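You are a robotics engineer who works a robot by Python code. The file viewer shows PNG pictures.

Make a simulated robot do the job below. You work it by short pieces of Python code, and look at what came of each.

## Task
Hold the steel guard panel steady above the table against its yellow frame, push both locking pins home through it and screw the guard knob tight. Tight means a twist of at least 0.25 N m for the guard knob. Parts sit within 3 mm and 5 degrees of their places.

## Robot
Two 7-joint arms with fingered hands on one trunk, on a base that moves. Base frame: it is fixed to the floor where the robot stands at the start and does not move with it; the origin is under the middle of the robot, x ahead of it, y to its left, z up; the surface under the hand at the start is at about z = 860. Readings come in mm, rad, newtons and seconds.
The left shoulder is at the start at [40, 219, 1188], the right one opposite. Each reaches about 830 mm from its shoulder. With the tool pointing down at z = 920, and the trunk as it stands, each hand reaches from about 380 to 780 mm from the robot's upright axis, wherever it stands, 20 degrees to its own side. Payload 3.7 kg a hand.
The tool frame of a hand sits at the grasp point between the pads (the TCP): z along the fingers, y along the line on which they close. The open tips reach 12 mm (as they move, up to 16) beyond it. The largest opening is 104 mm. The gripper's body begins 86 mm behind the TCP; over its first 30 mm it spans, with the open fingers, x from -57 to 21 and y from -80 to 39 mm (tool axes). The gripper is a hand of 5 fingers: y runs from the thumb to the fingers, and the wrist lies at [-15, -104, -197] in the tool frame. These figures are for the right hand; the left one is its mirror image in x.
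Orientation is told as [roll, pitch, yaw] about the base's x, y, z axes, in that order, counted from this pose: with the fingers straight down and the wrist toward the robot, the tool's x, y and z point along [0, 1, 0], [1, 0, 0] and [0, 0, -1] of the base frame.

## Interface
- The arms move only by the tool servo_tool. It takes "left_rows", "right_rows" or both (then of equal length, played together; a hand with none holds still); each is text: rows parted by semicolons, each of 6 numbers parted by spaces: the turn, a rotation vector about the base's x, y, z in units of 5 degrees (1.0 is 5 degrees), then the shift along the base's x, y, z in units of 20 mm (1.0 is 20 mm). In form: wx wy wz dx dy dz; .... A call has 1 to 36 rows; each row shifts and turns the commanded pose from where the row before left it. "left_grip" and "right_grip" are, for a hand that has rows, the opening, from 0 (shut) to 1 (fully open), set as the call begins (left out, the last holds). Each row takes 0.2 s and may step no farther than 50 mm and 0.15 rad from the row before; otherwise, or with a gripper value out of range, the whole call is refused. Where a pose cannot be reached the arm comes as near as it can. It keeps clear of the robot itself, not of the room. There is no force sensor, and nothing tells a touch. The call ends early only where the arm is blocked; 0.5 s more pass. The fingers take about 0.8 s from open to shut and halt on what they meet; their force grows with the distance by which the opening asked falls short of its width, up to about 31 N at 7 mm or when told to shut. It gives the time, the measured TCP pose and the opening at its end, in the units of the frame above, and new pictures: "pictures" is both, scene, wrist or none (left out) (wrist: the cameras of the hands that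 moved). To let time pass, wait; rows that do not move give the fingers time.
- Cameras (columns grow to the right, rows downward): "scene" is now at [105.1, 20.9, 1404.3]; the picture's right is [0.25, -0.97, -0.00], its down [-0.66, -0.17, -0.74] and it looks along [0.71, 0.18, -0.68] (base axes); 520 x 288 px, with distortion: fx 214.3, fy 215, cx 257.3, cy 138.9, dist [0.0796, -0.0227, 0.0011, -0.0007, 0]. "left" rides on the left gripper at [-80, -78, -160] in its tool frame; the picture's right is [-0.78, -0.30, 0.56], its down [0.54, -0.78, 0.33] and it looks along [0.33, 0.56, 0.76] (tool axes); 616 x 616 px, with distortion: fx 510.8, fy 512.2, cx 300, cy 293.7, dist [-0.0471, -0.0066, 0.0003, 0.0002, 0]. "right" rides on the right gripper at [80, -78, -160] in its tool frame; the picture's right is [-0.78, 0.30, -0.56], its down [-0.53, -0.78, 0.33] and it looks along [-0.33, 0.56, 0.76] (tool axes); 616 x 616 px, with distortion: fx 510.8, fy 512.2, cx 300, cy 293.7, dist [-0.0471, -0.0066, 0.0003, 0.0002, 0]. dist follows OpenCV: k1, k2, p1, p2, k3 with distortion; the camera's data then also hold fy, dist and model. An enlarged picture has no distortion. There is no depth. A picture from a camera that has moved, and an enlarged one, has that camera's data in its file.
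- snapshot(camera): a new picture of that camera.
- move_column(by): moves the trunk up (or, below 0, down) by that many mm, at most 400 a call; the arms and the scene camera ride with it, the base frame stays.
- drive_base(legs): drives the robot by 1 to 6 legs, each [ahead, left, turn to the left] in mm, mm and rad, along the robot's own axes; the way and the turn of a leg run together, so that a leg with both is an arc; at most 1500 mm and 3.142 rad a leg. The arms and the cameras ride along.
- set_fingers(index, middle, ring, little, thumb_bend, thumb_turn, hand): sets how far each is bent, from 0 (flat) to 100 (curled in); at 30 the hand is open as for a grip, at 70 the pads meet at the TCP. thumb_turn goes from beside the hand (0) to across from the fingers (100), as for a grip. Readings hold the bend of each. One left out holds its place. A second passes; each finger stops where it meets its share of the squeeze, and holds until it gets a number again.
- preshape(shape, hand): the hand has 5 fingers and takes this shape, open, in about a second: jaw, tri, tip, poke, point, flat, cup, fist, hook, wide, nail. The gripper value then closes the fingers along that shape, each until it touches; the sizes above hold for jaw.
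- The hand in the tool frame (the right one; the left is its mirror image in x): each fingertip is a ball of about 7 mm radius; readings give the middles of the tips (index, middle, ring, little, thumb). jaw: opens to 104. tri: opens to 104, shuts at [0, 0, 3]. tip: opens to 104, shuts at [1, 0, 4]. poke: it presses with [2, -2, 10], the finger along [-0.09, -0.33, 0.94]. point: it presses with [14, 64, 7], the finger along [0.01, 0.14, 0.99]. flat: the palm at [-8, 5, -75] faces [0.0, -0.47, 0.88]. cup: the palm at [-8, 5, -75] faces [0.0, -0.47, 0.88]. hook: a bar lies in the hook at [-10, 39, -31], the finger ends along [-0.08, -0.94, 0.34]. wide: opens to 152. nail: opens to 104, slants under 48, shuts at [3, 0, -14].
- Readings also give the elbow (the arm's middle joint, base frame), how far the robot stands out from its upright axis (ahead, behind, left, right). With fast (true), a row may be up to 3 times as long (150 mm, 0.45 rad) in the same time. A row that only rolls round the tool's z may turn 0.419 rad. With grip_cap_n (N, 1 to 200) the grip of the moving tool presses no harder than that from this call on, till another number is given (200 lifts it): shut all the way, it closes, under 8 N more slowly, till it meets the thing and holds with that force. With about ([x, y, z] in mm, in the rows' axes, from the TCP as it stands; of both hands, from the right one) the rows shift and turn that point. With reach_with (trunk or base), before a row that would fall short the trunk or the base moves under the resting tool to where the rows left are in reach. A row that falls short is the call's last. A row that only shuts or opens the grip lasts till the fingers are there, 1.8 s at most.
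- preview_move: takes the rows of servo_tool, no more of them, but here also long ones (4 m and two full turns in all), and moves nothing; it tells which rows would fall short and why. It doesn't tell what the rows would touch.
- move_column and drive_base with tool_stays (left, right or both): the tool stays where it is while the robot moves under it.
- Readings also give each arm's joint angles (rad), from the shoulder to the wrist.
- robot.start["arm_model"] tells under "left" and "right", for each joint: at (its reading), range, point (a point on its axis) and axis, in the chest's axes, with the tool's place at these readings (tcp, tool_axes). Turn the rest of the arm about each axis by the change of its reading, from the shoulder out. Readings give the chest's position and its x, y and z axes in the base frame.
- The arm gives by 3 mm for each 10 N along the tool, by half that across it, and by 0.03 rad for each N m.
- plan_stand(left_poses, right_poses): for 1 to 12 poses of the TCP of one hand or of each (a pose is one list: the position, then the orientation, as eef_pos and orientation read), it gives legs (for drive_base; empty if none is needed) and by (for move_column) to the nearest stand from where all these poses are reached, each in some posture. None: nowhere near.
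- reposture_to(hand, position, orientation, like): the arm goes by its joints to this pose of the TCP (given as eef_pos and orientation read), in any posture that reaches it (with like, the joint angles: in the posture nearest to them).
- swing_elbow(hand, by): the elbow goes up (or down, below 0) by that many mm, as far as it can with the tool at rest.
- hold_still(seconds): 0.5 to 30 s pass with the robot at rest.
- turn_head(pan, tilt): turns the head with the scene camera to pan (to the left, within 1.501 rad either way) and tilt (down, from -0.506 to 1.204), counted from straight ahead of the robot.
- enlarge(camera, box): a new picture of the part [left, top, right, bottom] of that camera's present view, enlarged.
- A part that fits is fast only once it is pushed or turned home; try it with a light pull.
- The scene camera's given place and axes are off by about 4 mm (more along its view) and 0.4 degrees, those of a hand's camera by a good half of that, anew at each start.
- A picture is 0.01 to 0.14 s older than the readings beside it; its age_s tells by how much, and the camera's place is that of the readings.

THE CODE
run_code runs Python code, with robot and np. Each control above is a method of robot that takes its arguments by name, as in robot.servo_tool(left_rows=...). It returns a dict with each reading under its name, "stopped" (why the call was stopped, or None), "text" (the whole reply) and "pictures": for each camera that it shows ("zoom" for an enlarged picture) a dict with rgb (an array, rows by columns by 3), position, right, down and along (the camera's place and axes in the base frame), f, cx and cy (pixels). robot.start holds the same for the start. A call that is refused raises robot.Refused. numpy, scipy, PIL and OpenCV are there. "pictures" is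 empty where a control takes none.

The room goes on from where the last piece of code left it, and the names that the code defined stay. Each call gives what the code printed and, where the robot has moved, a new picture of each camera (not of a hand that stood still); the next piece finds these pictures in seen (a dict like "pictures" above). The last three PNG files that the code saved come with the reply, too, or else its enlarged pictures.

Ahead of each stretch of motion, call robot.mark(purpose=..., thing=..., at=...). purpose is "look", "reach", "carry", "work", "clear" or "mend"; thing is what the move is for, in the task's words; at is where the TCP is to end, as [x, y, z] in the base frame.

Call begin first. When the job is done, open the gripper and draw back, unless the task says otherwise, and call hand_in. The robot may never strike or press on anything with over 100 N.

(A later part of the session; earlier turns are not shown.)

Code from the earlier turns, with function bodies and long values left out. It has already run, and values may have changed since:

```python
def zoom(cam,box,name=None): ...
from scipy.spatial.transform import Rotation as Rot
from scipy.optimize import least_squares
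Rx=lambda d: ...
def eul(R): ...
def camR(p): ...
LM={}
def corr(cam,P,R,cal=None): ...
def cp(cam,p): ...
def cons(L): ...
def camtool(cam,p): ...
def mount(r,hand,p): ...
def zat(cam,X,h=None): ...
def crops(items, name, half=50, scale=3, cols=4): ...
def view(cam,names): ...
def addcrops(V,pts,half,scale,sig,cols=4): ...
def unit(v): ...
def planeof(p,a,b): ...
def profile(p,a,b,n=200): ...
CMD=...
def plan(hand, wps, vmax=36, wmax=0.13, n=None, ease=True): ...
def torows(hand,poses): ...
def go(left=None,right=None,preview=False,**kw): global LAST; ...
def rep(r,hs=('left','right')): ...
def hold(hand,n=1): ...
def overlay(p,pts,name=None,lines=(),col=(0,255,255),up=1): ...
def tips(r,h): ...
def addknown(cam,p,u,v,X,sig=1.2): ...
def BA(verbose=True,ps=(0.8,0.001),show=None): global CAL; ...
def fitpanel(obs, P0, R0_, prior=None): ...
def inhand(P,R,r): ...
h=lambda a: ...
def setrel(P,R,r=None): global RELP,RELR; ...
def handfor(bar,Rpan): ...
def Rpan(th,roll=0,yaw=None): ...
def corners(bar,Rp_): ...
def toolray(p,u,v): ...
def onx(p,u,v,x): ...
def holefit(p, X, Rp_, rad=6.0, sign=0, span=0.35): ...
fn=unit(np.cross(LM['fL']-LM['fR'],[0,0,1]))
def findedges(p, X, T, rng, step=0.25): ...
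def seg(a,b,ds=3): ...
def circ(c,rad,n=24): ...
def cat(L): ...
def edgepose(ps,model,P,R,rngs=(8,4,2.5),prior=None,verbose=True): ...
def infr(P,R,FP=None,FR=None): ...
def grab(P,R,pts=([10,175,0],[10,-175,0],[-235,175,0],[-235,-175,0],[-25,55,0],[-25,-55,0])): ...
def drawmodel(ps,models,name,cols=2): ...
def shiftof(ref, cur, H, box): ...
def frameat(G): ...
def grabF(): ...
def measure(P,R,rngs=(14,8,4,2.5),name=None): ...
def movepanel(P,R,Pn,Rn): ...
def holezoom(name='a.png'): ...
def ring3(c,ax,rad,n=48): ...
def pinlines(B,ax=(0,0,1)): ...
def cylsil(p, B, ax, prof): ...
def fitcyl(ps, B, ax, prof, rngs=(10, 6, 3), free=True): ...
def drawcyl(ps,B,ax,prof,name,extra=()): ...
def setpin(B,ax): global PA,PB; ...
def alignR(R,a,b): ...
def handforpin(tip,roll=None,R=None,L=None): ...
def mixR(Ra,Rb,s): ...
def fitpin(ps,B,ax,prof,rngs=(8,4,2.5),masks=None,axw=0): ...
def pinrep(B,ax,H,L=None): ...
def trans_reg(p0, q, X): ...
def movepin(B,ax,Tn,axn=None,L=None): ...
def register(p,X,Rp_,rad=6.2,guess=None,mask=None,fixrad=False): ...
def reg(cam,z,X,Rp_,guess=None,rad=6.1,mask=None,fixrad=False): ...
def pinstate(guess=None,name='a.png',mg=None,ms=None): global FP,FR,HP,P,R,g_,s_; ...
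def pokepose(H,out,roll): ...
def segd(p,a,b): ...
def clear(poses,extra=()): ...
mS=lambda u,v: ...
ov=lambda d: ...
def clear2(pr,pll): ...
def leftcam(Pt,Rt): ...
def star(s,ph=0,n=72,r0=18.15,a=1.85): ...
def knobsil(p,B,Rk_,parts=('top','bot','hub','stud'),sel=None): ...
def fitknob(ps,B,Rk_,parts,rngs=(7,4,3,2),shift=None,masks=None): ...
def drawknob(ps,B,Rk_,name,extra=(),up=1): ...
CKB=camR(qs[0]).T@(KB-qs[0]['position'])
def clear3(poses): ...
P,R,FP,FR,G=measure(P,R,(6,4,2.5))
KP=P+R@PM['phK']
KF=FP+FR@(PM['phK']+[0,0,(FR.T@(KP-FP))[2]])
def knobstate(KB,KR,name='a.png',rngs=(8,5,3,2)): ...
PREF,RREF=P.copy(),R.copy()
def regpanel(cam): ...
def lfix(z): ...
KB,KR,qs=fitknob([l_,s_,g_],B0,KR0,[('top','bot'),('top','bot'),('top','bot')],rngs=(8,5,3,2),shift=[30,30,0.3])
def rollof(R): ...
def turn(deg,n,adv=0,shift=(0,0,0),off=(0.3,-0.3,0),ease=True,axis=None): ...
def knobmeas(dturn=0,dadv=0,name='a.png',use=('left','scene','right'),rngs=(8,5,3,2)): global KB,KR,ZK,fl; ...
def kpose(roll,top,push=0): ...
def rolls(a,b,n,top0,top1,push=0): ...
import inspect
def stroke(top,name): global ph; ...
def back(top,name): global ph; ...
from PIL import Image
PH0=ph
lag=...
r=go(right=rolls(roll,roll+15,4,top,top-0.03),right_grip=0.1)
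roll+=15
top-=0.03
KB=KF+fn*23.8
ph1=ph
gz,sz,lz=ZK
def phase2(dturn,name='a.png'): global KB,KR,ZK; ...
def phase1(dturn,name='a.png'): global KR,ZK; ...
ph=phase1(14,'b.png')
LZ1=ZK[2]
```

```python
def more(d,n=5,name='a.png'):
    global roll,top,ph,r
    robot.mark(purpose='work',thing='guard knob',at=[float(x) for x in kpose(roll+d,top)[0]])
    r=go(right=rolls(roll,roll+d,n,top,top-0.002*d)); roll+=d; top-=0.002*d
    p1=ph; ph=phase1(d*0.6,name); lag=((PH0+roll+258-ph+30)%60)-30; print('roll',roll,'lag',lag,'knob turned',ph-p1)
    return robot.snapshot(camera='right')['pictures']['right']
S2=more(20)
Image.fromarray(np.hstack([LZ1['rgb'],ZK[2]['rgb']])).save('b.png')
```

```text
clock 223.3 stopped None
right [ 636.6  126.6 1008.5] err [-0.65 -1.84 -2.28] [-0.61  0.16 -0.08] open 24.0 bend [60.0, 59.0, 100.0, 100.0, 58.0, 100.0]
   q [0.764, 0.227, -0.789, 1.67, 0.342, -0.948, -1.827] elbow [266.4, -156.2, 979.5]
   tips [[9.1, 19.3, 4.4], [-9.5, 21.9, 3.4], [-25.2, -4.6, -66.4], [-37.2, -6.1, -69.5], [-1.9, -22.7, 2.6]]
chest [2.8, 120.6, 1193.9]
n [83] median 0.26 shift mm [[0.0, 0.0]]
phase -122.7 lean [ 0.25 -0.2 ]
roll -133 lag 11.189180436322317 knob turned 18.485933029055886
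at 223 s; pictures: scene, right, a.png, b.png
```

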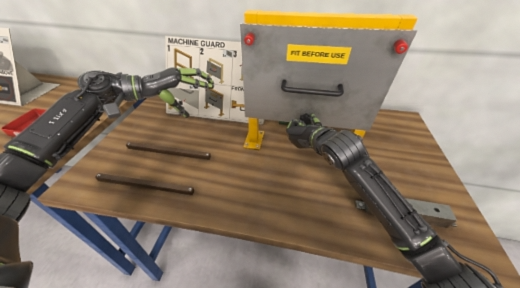

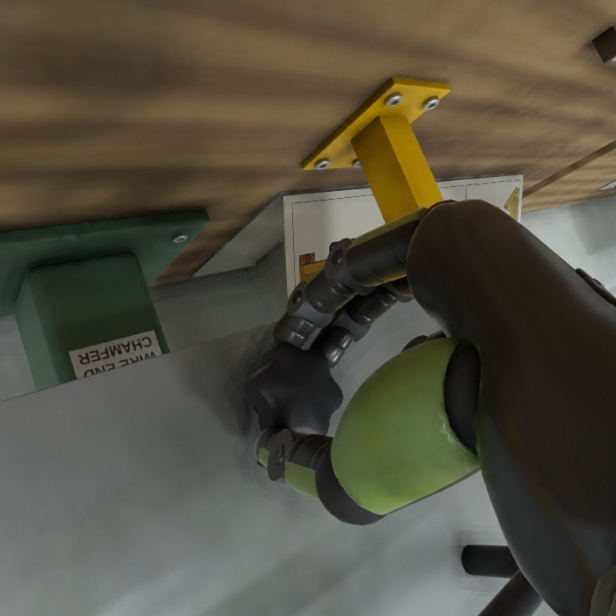

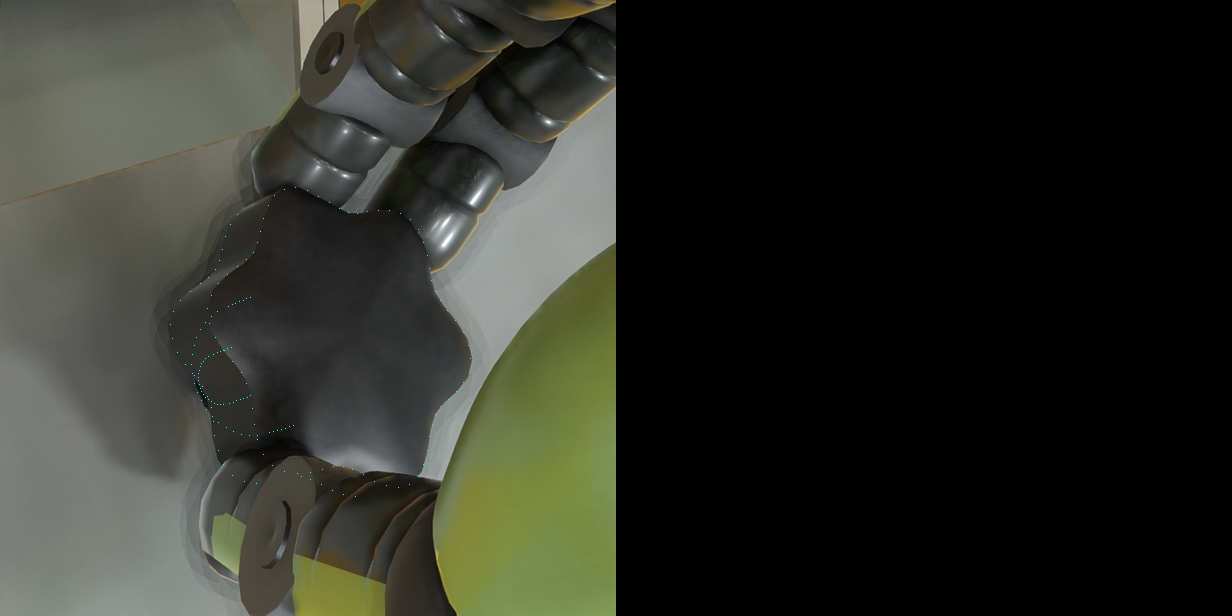

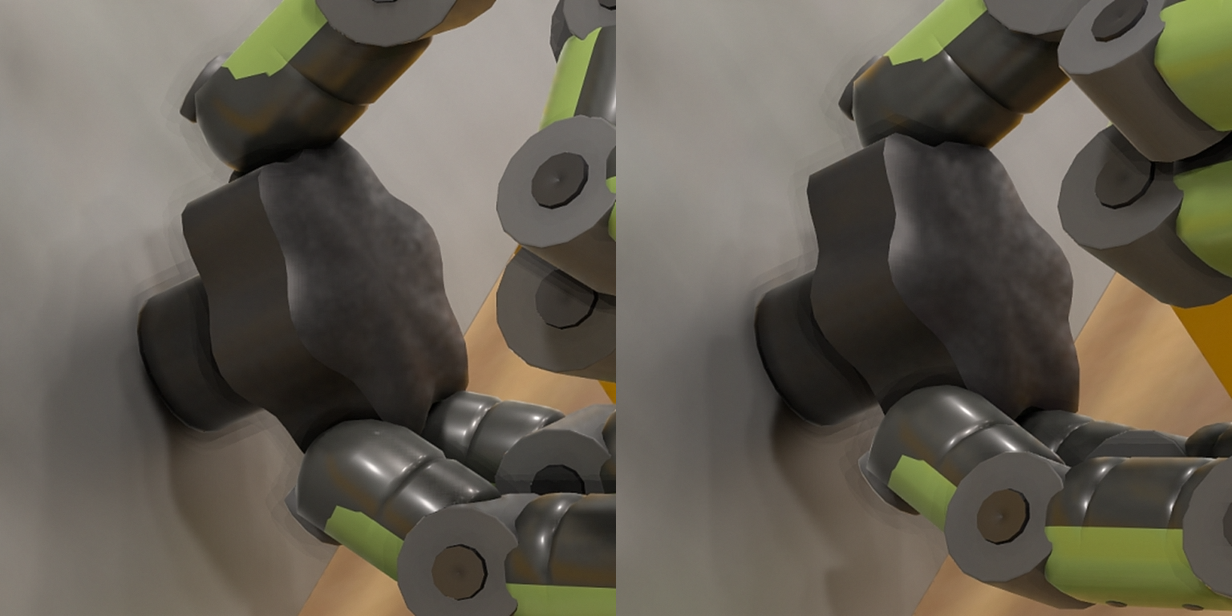

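```python
S3=more(20)
ZA=[zoom('right',b) for b in ([0,0,308,308],[308,0,616,308],[0,308,308,616],[308,308,616,616])]
```

```text
clock 224.6 stopped None
right [ 637.5  126.4 1008.7] err [ 0.21 -2.04 -1.86] [-0.96  0.14 -0.03] open 24.0 bend [60.0, 59.0, 100.0, 100.0, 58.0, 100.0]
   q [0.656, 0.234, -0.693, 1.667, 0.447, -0.696, -1.742] elbow [242.9, -159.5, 956.7]
   tips [[9.1, 19.3, 4.4], [-9.5, 21.9, 3.4], [-25.2, -4.6, -66.4], [-37.2, -6.1, -69.5], [-1.9, -22.7, 2.6]]
chest [2.8, 121.0, 1193.9]
n [83] median 0.34 shift mm [[0.0, 0.0]]
phase -104.0 lean [-0.54 -1.03]
roll -113 lag 12.510318073340613 knob turned 18.67886236298169
at 225 s; pictures: scene, right, a.png
```

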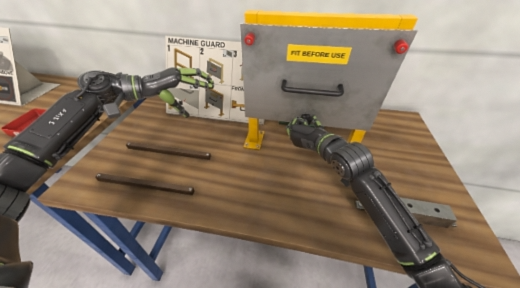

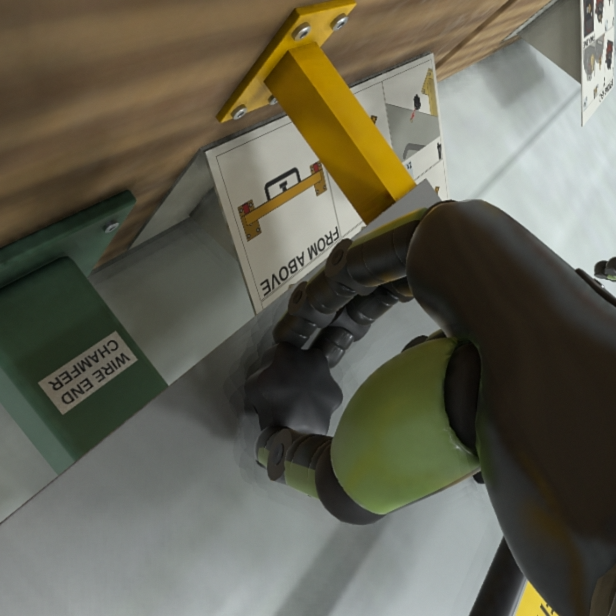

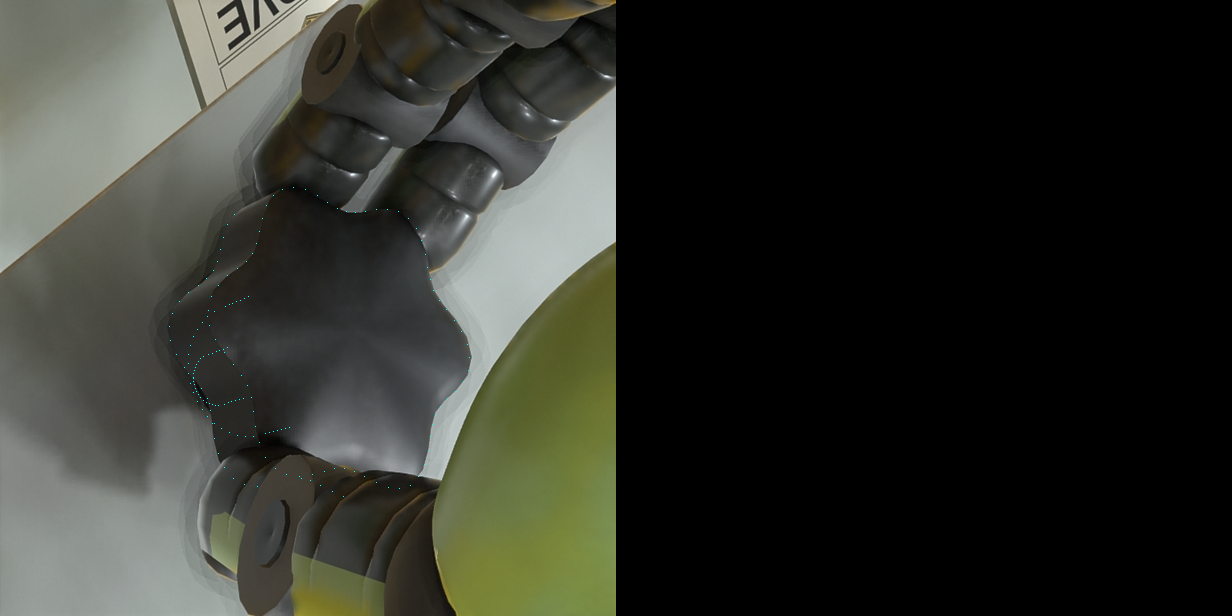

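```python
robot.mark(purpose='clear',thing='guard knob',at=[float(x) for x in CMD['right'][0]])
r=go(right=hold('right',3),right_grip=0.6)
S4=robot.snapshot(camera='right')['pictures']['right']
ZB=[zoom('right',b) for b in ([0,0,308,308],[308,0,616,308],[0,308,308,616],[308,308,616,616])]
p1=ph; ph=phase1(0); print('knob moved on release',ph-p1)
import cv2
# tracked points on the fixed surroundings
def track(A,B):
    a=cv2.cvtColor(A['rgb'],cv2.COLOR_RGB2GRAY); b=cv2.cvtColor(B['rgb'],cv2.COLOR_RGB2GRAY)
    p=cv2.goodFeaturesToTrack(a,150,0.05,10); 
    if p is None: return np.zeros((0,2)),np.zeros((0,2))
    q,st,er=cv2.calcOpticalFlowPyrLK(a,b,p,None,winSize=(21,21),maxLevel=3)
    pb,st2,_=cv2.calcOpticalFlowPyrLK(b,a,q,None,winSize=(21,21),maxLevel=3)
    k=(st[:,0]==1)&(np.linalg.norm(pb-p,axis=2)[:,0]<0.3); return p[k,0],q[k,0]
TA=[];TB=[]
for A,B in zip(ZA,ZB):
    p,q=track(A,B)
    TA.append(np.c_[(p[:,0]-A['cx'])/A['f'],(p[:,1]-A['cy'])/A['f']]); TB.append(np.c_[(q[:,0]-B['cx'])/B['f'],(q[:,1]-B['cy'])/B['f']])
print([len(t) for t in TA], {k:ZA[0][k] for k in ('f','cx','cy','along','position')},{k:S3[k] for k in ('along','position')})
```

```text
clock 226.5 stopped None
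right [ 636.6  126.8 1008. ] err [-0.69 -1.64 -2.56] [ 0.02  0.1  -0.1 ] open 61.6 bend [46.0, 45.0, 95.0, 97.0, 47.0, 100.0]
   q [0.651, 0.232, -0.688, 1.667, 0.45, -0.682, -1.738] elbow [241.0, -161.0, 953.1]
   tips [[8.3, 38.3, 4.3], [-9.4, 39.3, 4.2], [-24.9, -6.9, -56.5], [-37.4, -7.6, -62.5], [-0.1, -39.7, 3.0]]
chest [2.1, 121.8, 1194.3]
n [99] median 0.29 shift mm [[0.0, 0.0]]
phase -104.6 lean [-0.42 -0.41]
knob moved on release -0.6339357209073739
[53, 91, 57, 4] {'f': 982.9, 'cx': 600.3, 'cy': 587.1, 'along': array([0.72, 0.69, 0.08]), 'position': array([483.1,  11.3, 966.7])} {'along': array([0.72, 0.69, 0.08]), 'position': array([483.1,  11.3, 966.7])}
at 227 s; pictures: scene, right, a.png
```

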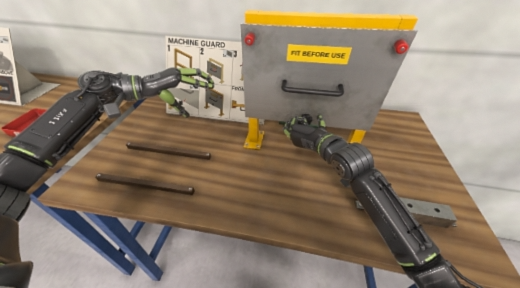

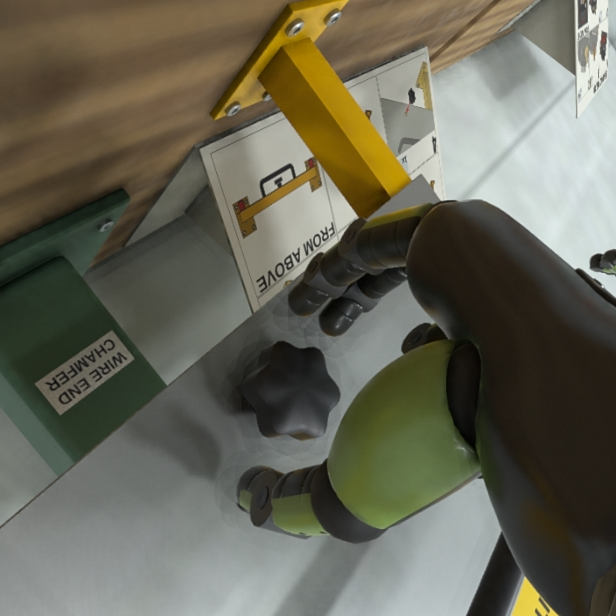

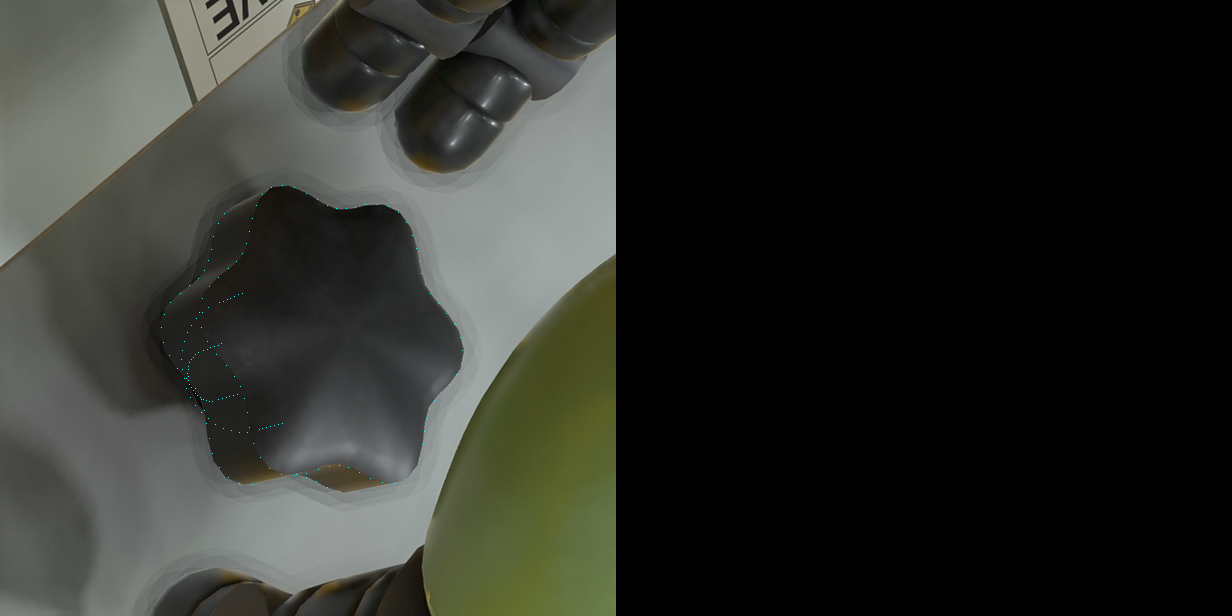

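```python
A_=np.vstack(TA);B_=np.vstack(TB)
Rc=camR(cp('right',ZA[0])); pc=cp('right',ZA[0])['position']
mv=np.linalg.norm(A_-B_,axis=1)*511
px=A_*511+[300,294]
k=(mv>1.5)&(mv<14)&~((px[:,0]>270)&(px[:,1]>200))&~((px[:,0]>225)&(px[:,1]>300))
a=np.c_[A_[k],np.ones(k.sum())]; b=B_[k]
# rough depths: table plane or at most 520 mm
d=(Rc@a.T).T; t=np.where(d[:,2]<-1e-3,(860-pc[2])/np.minimum(d[:,2],-1e-3),1e9); t=np.minimum(t,(800-pc[0])/np.maximum(d[:,0],0.3)); X=a*t[:,None]
def f(x):
    Y=Rot.from_rotvec(x[:3]).inv().apply(X-x[3:]); return np.r_[((Y[:,:2]/Y[:,2:]-b)*511).ravel(),x[3:]*0.05]
s=least_squares(f,np.zeros(6),x_scale=[.01]*3+[1]*3,loss='cauchy',f_scale=0.3)
w=Rc@s.x[:3]; print(k.sum(),'pts; turn deg',np.degrees(w),'about axis',np.degrees(w@fn),'N m',w@fn/0.03,'shift',Rc@s.x[3:],'med',np.median(abs(s.fun)))
P,R=CMD['right']
way=plan('right',[(P-fn*60,R),(P-fn*130+np.array([0,-40,35]),R)],25,0.1)
print(len(way)); go(right=way,preview=True)
```

```text
177 pts; turn deg [ 1.   -0.08 -0.02] about axis 0.9978669294419764 N m 0.5805354471842811 shift [-0.79  1.09 -1.34] med 0.05793407655015048
8
8 rows; every row is in reach
right fingertips at the last pose, as now bent (base frame): [[509.0, 111.0, 1023.0], [508.0, 119.0, 1038.0], [451.0, 79.0, 1070.0], [445.0, 82.0, 1082.0], [512.0, 44.0, 1060.0]]
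at 227 s; pictures: scene
```

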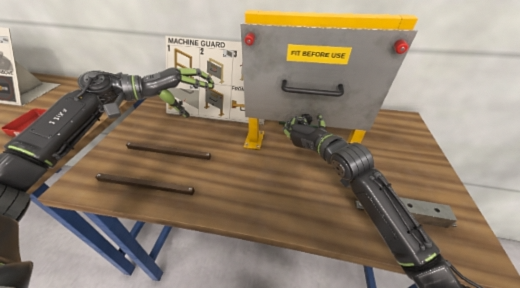

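```python
robot.mark(purpose='clear',thing='guard knob',at=[float(x) for x in way[-1][0]])
r=go(right=way)
zs=[zat('scene',LM['fL'],35),zat('scene',LM['fR'],35),zat('scene',KF-fn*12,35)]
Image.fromarray(np.hstack([z['rgb'] for z in zs])).save('a.png')
zl=[zat('left',KF-fn*12,40),zat('left',LM['fL'],45),zat('left',LM['fR'],45)]
Image.fromarray(np.hstack([cv2.resize(z['rgb'],(616,616)) for z in zl])).save('b.png')
Image.fromarray(robot.snapshot(camera='left')['pictures']['left']['rgb']).save('c.png')
```

```text
clock 228.7 stopped None
right [ 509.    80.3 1043.5] err [ 1.45  0.08 -2.06] [ 0.08  0.1  -0.04] open 61.6 bend [46.0, 46.0, 95.0, 97.0, 47.0, 100.0]
   q [0.396, 0.393, -0.581, 2.246, 0.365, -0.96, -1.621] elbow [169.1, -210.3, 926.9]
   tips [[8.3, 38.3, 4.3], [-9.4, 39.3, 4.2], [-24.6, -6.2, -54.8], [-37.4, -7.6, -62.5], [-0.1, -39.7, 3.0]]
chest [2.1, 120.7, 1193.2]
at 229 s; pictures: scene, right, a.png, b.png, c.png
```

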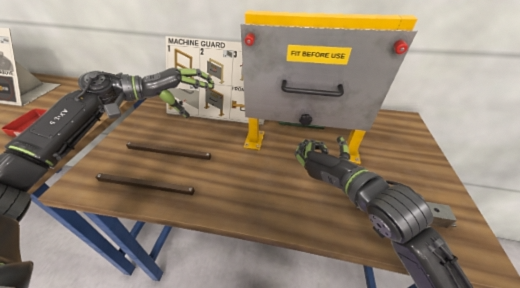

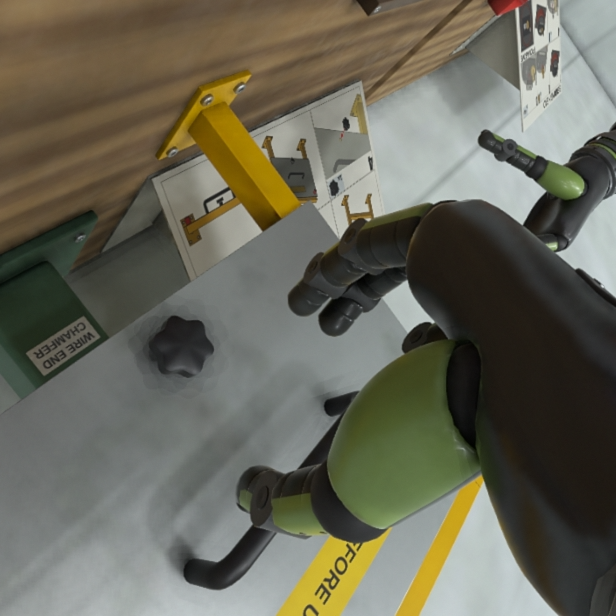

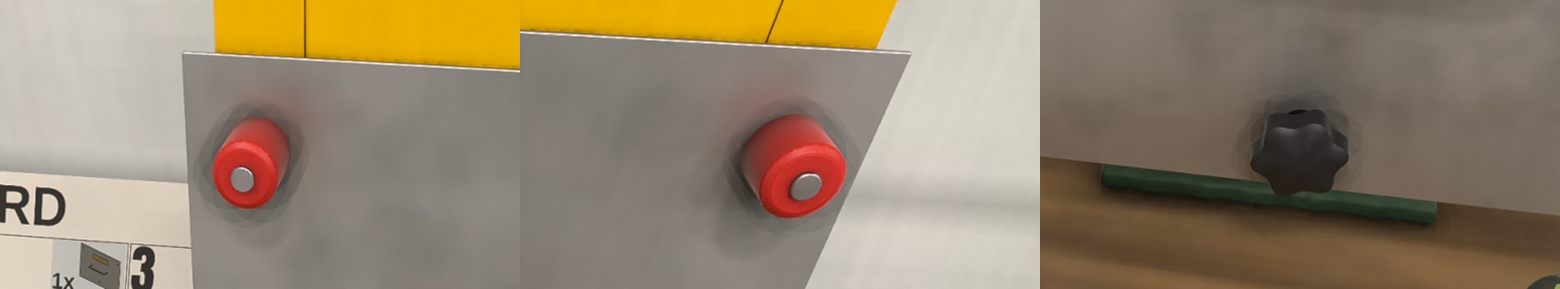

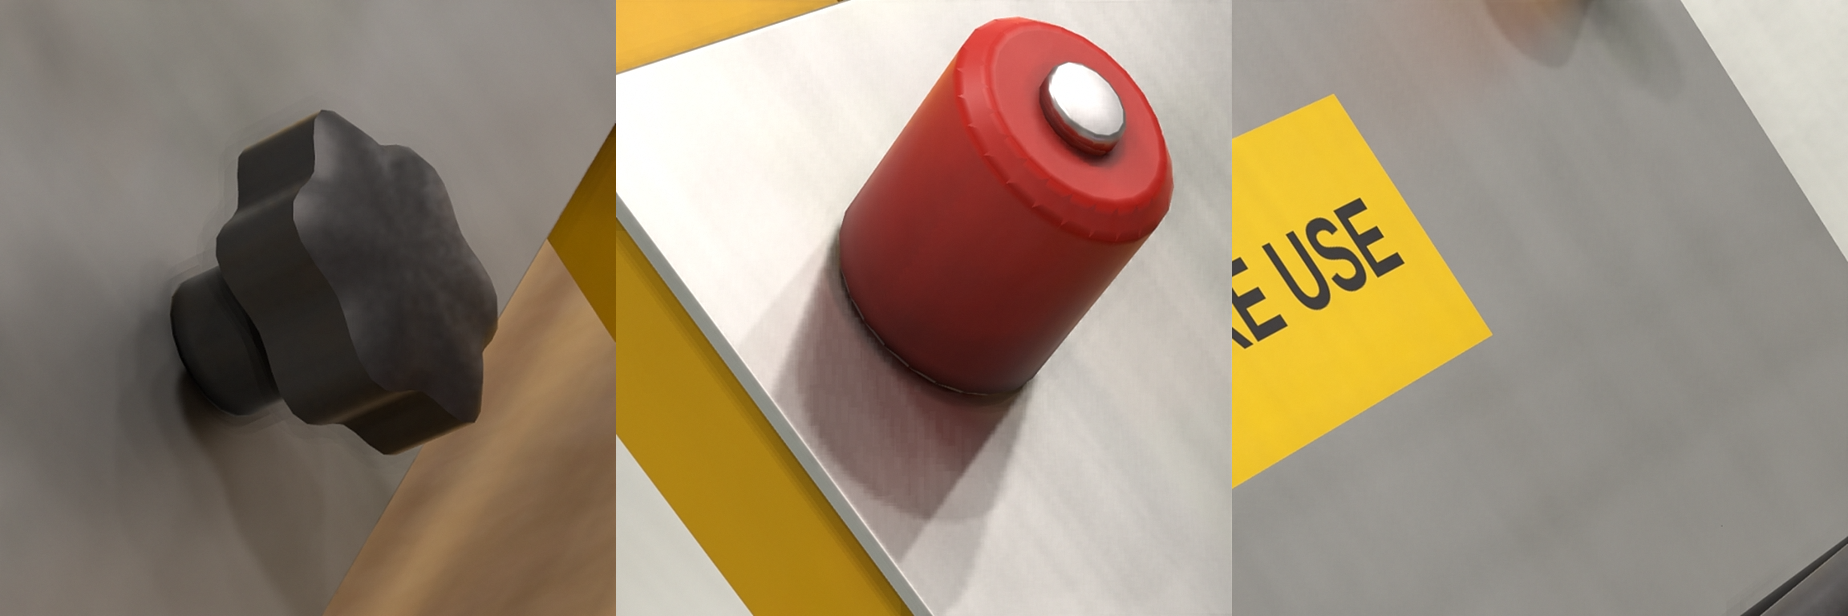

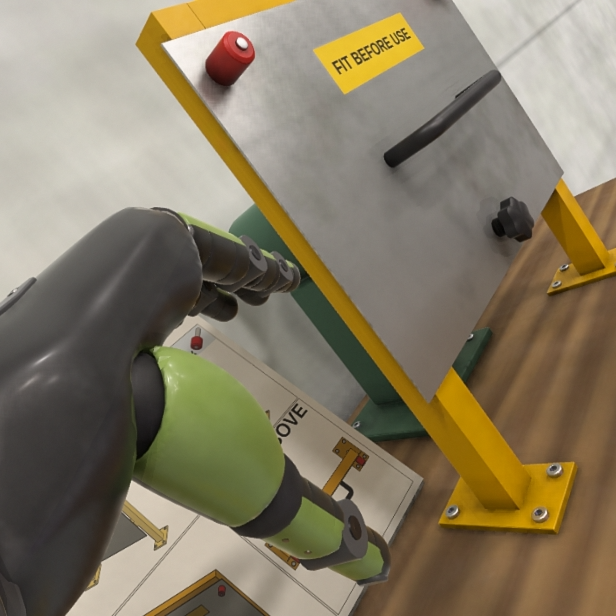

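```python
try:
    _=measure(PREF,RREF,(10,6,4,2.5))
except Exception as e: print('measure failed',e)
zs=[zoom('scene',[0,60,260,220]),zoom('scene',[260,100,520,260])]
Image.fromarray(np.vstack([z['rgb'] for z in zs])).save('a.png')
```

```text
edges 574 median res 0.24
frame shift [-0.08  0.15  0.  ] 0.987 [0.02 0.1  0.  ] 0.994
rot about (up,left,out) [ 0.01  0.08 -0.01]
  phL off (up,left,out) [-1.5   0.95  2.39]
  phR off (up,left,out) [-1.58  0.95  2.36]
  phK off (up,left,out) [-1.54  1.    2.68]
  corners out [2.35 2.31 2.74 2.7 ]
at 229 s; pictures: a.png
```

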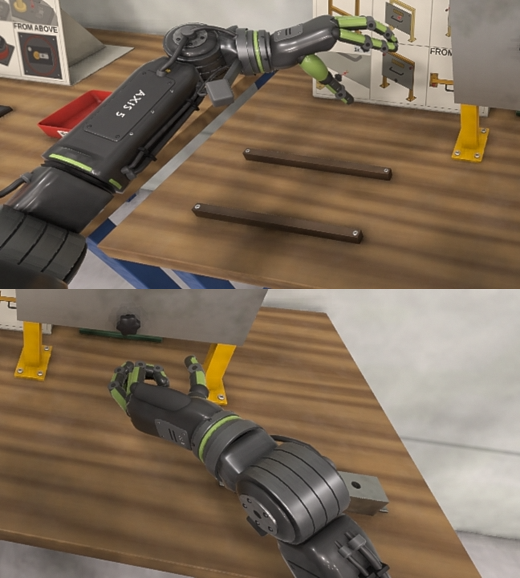

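Request:
hand_in()

```text
Handed in.
```

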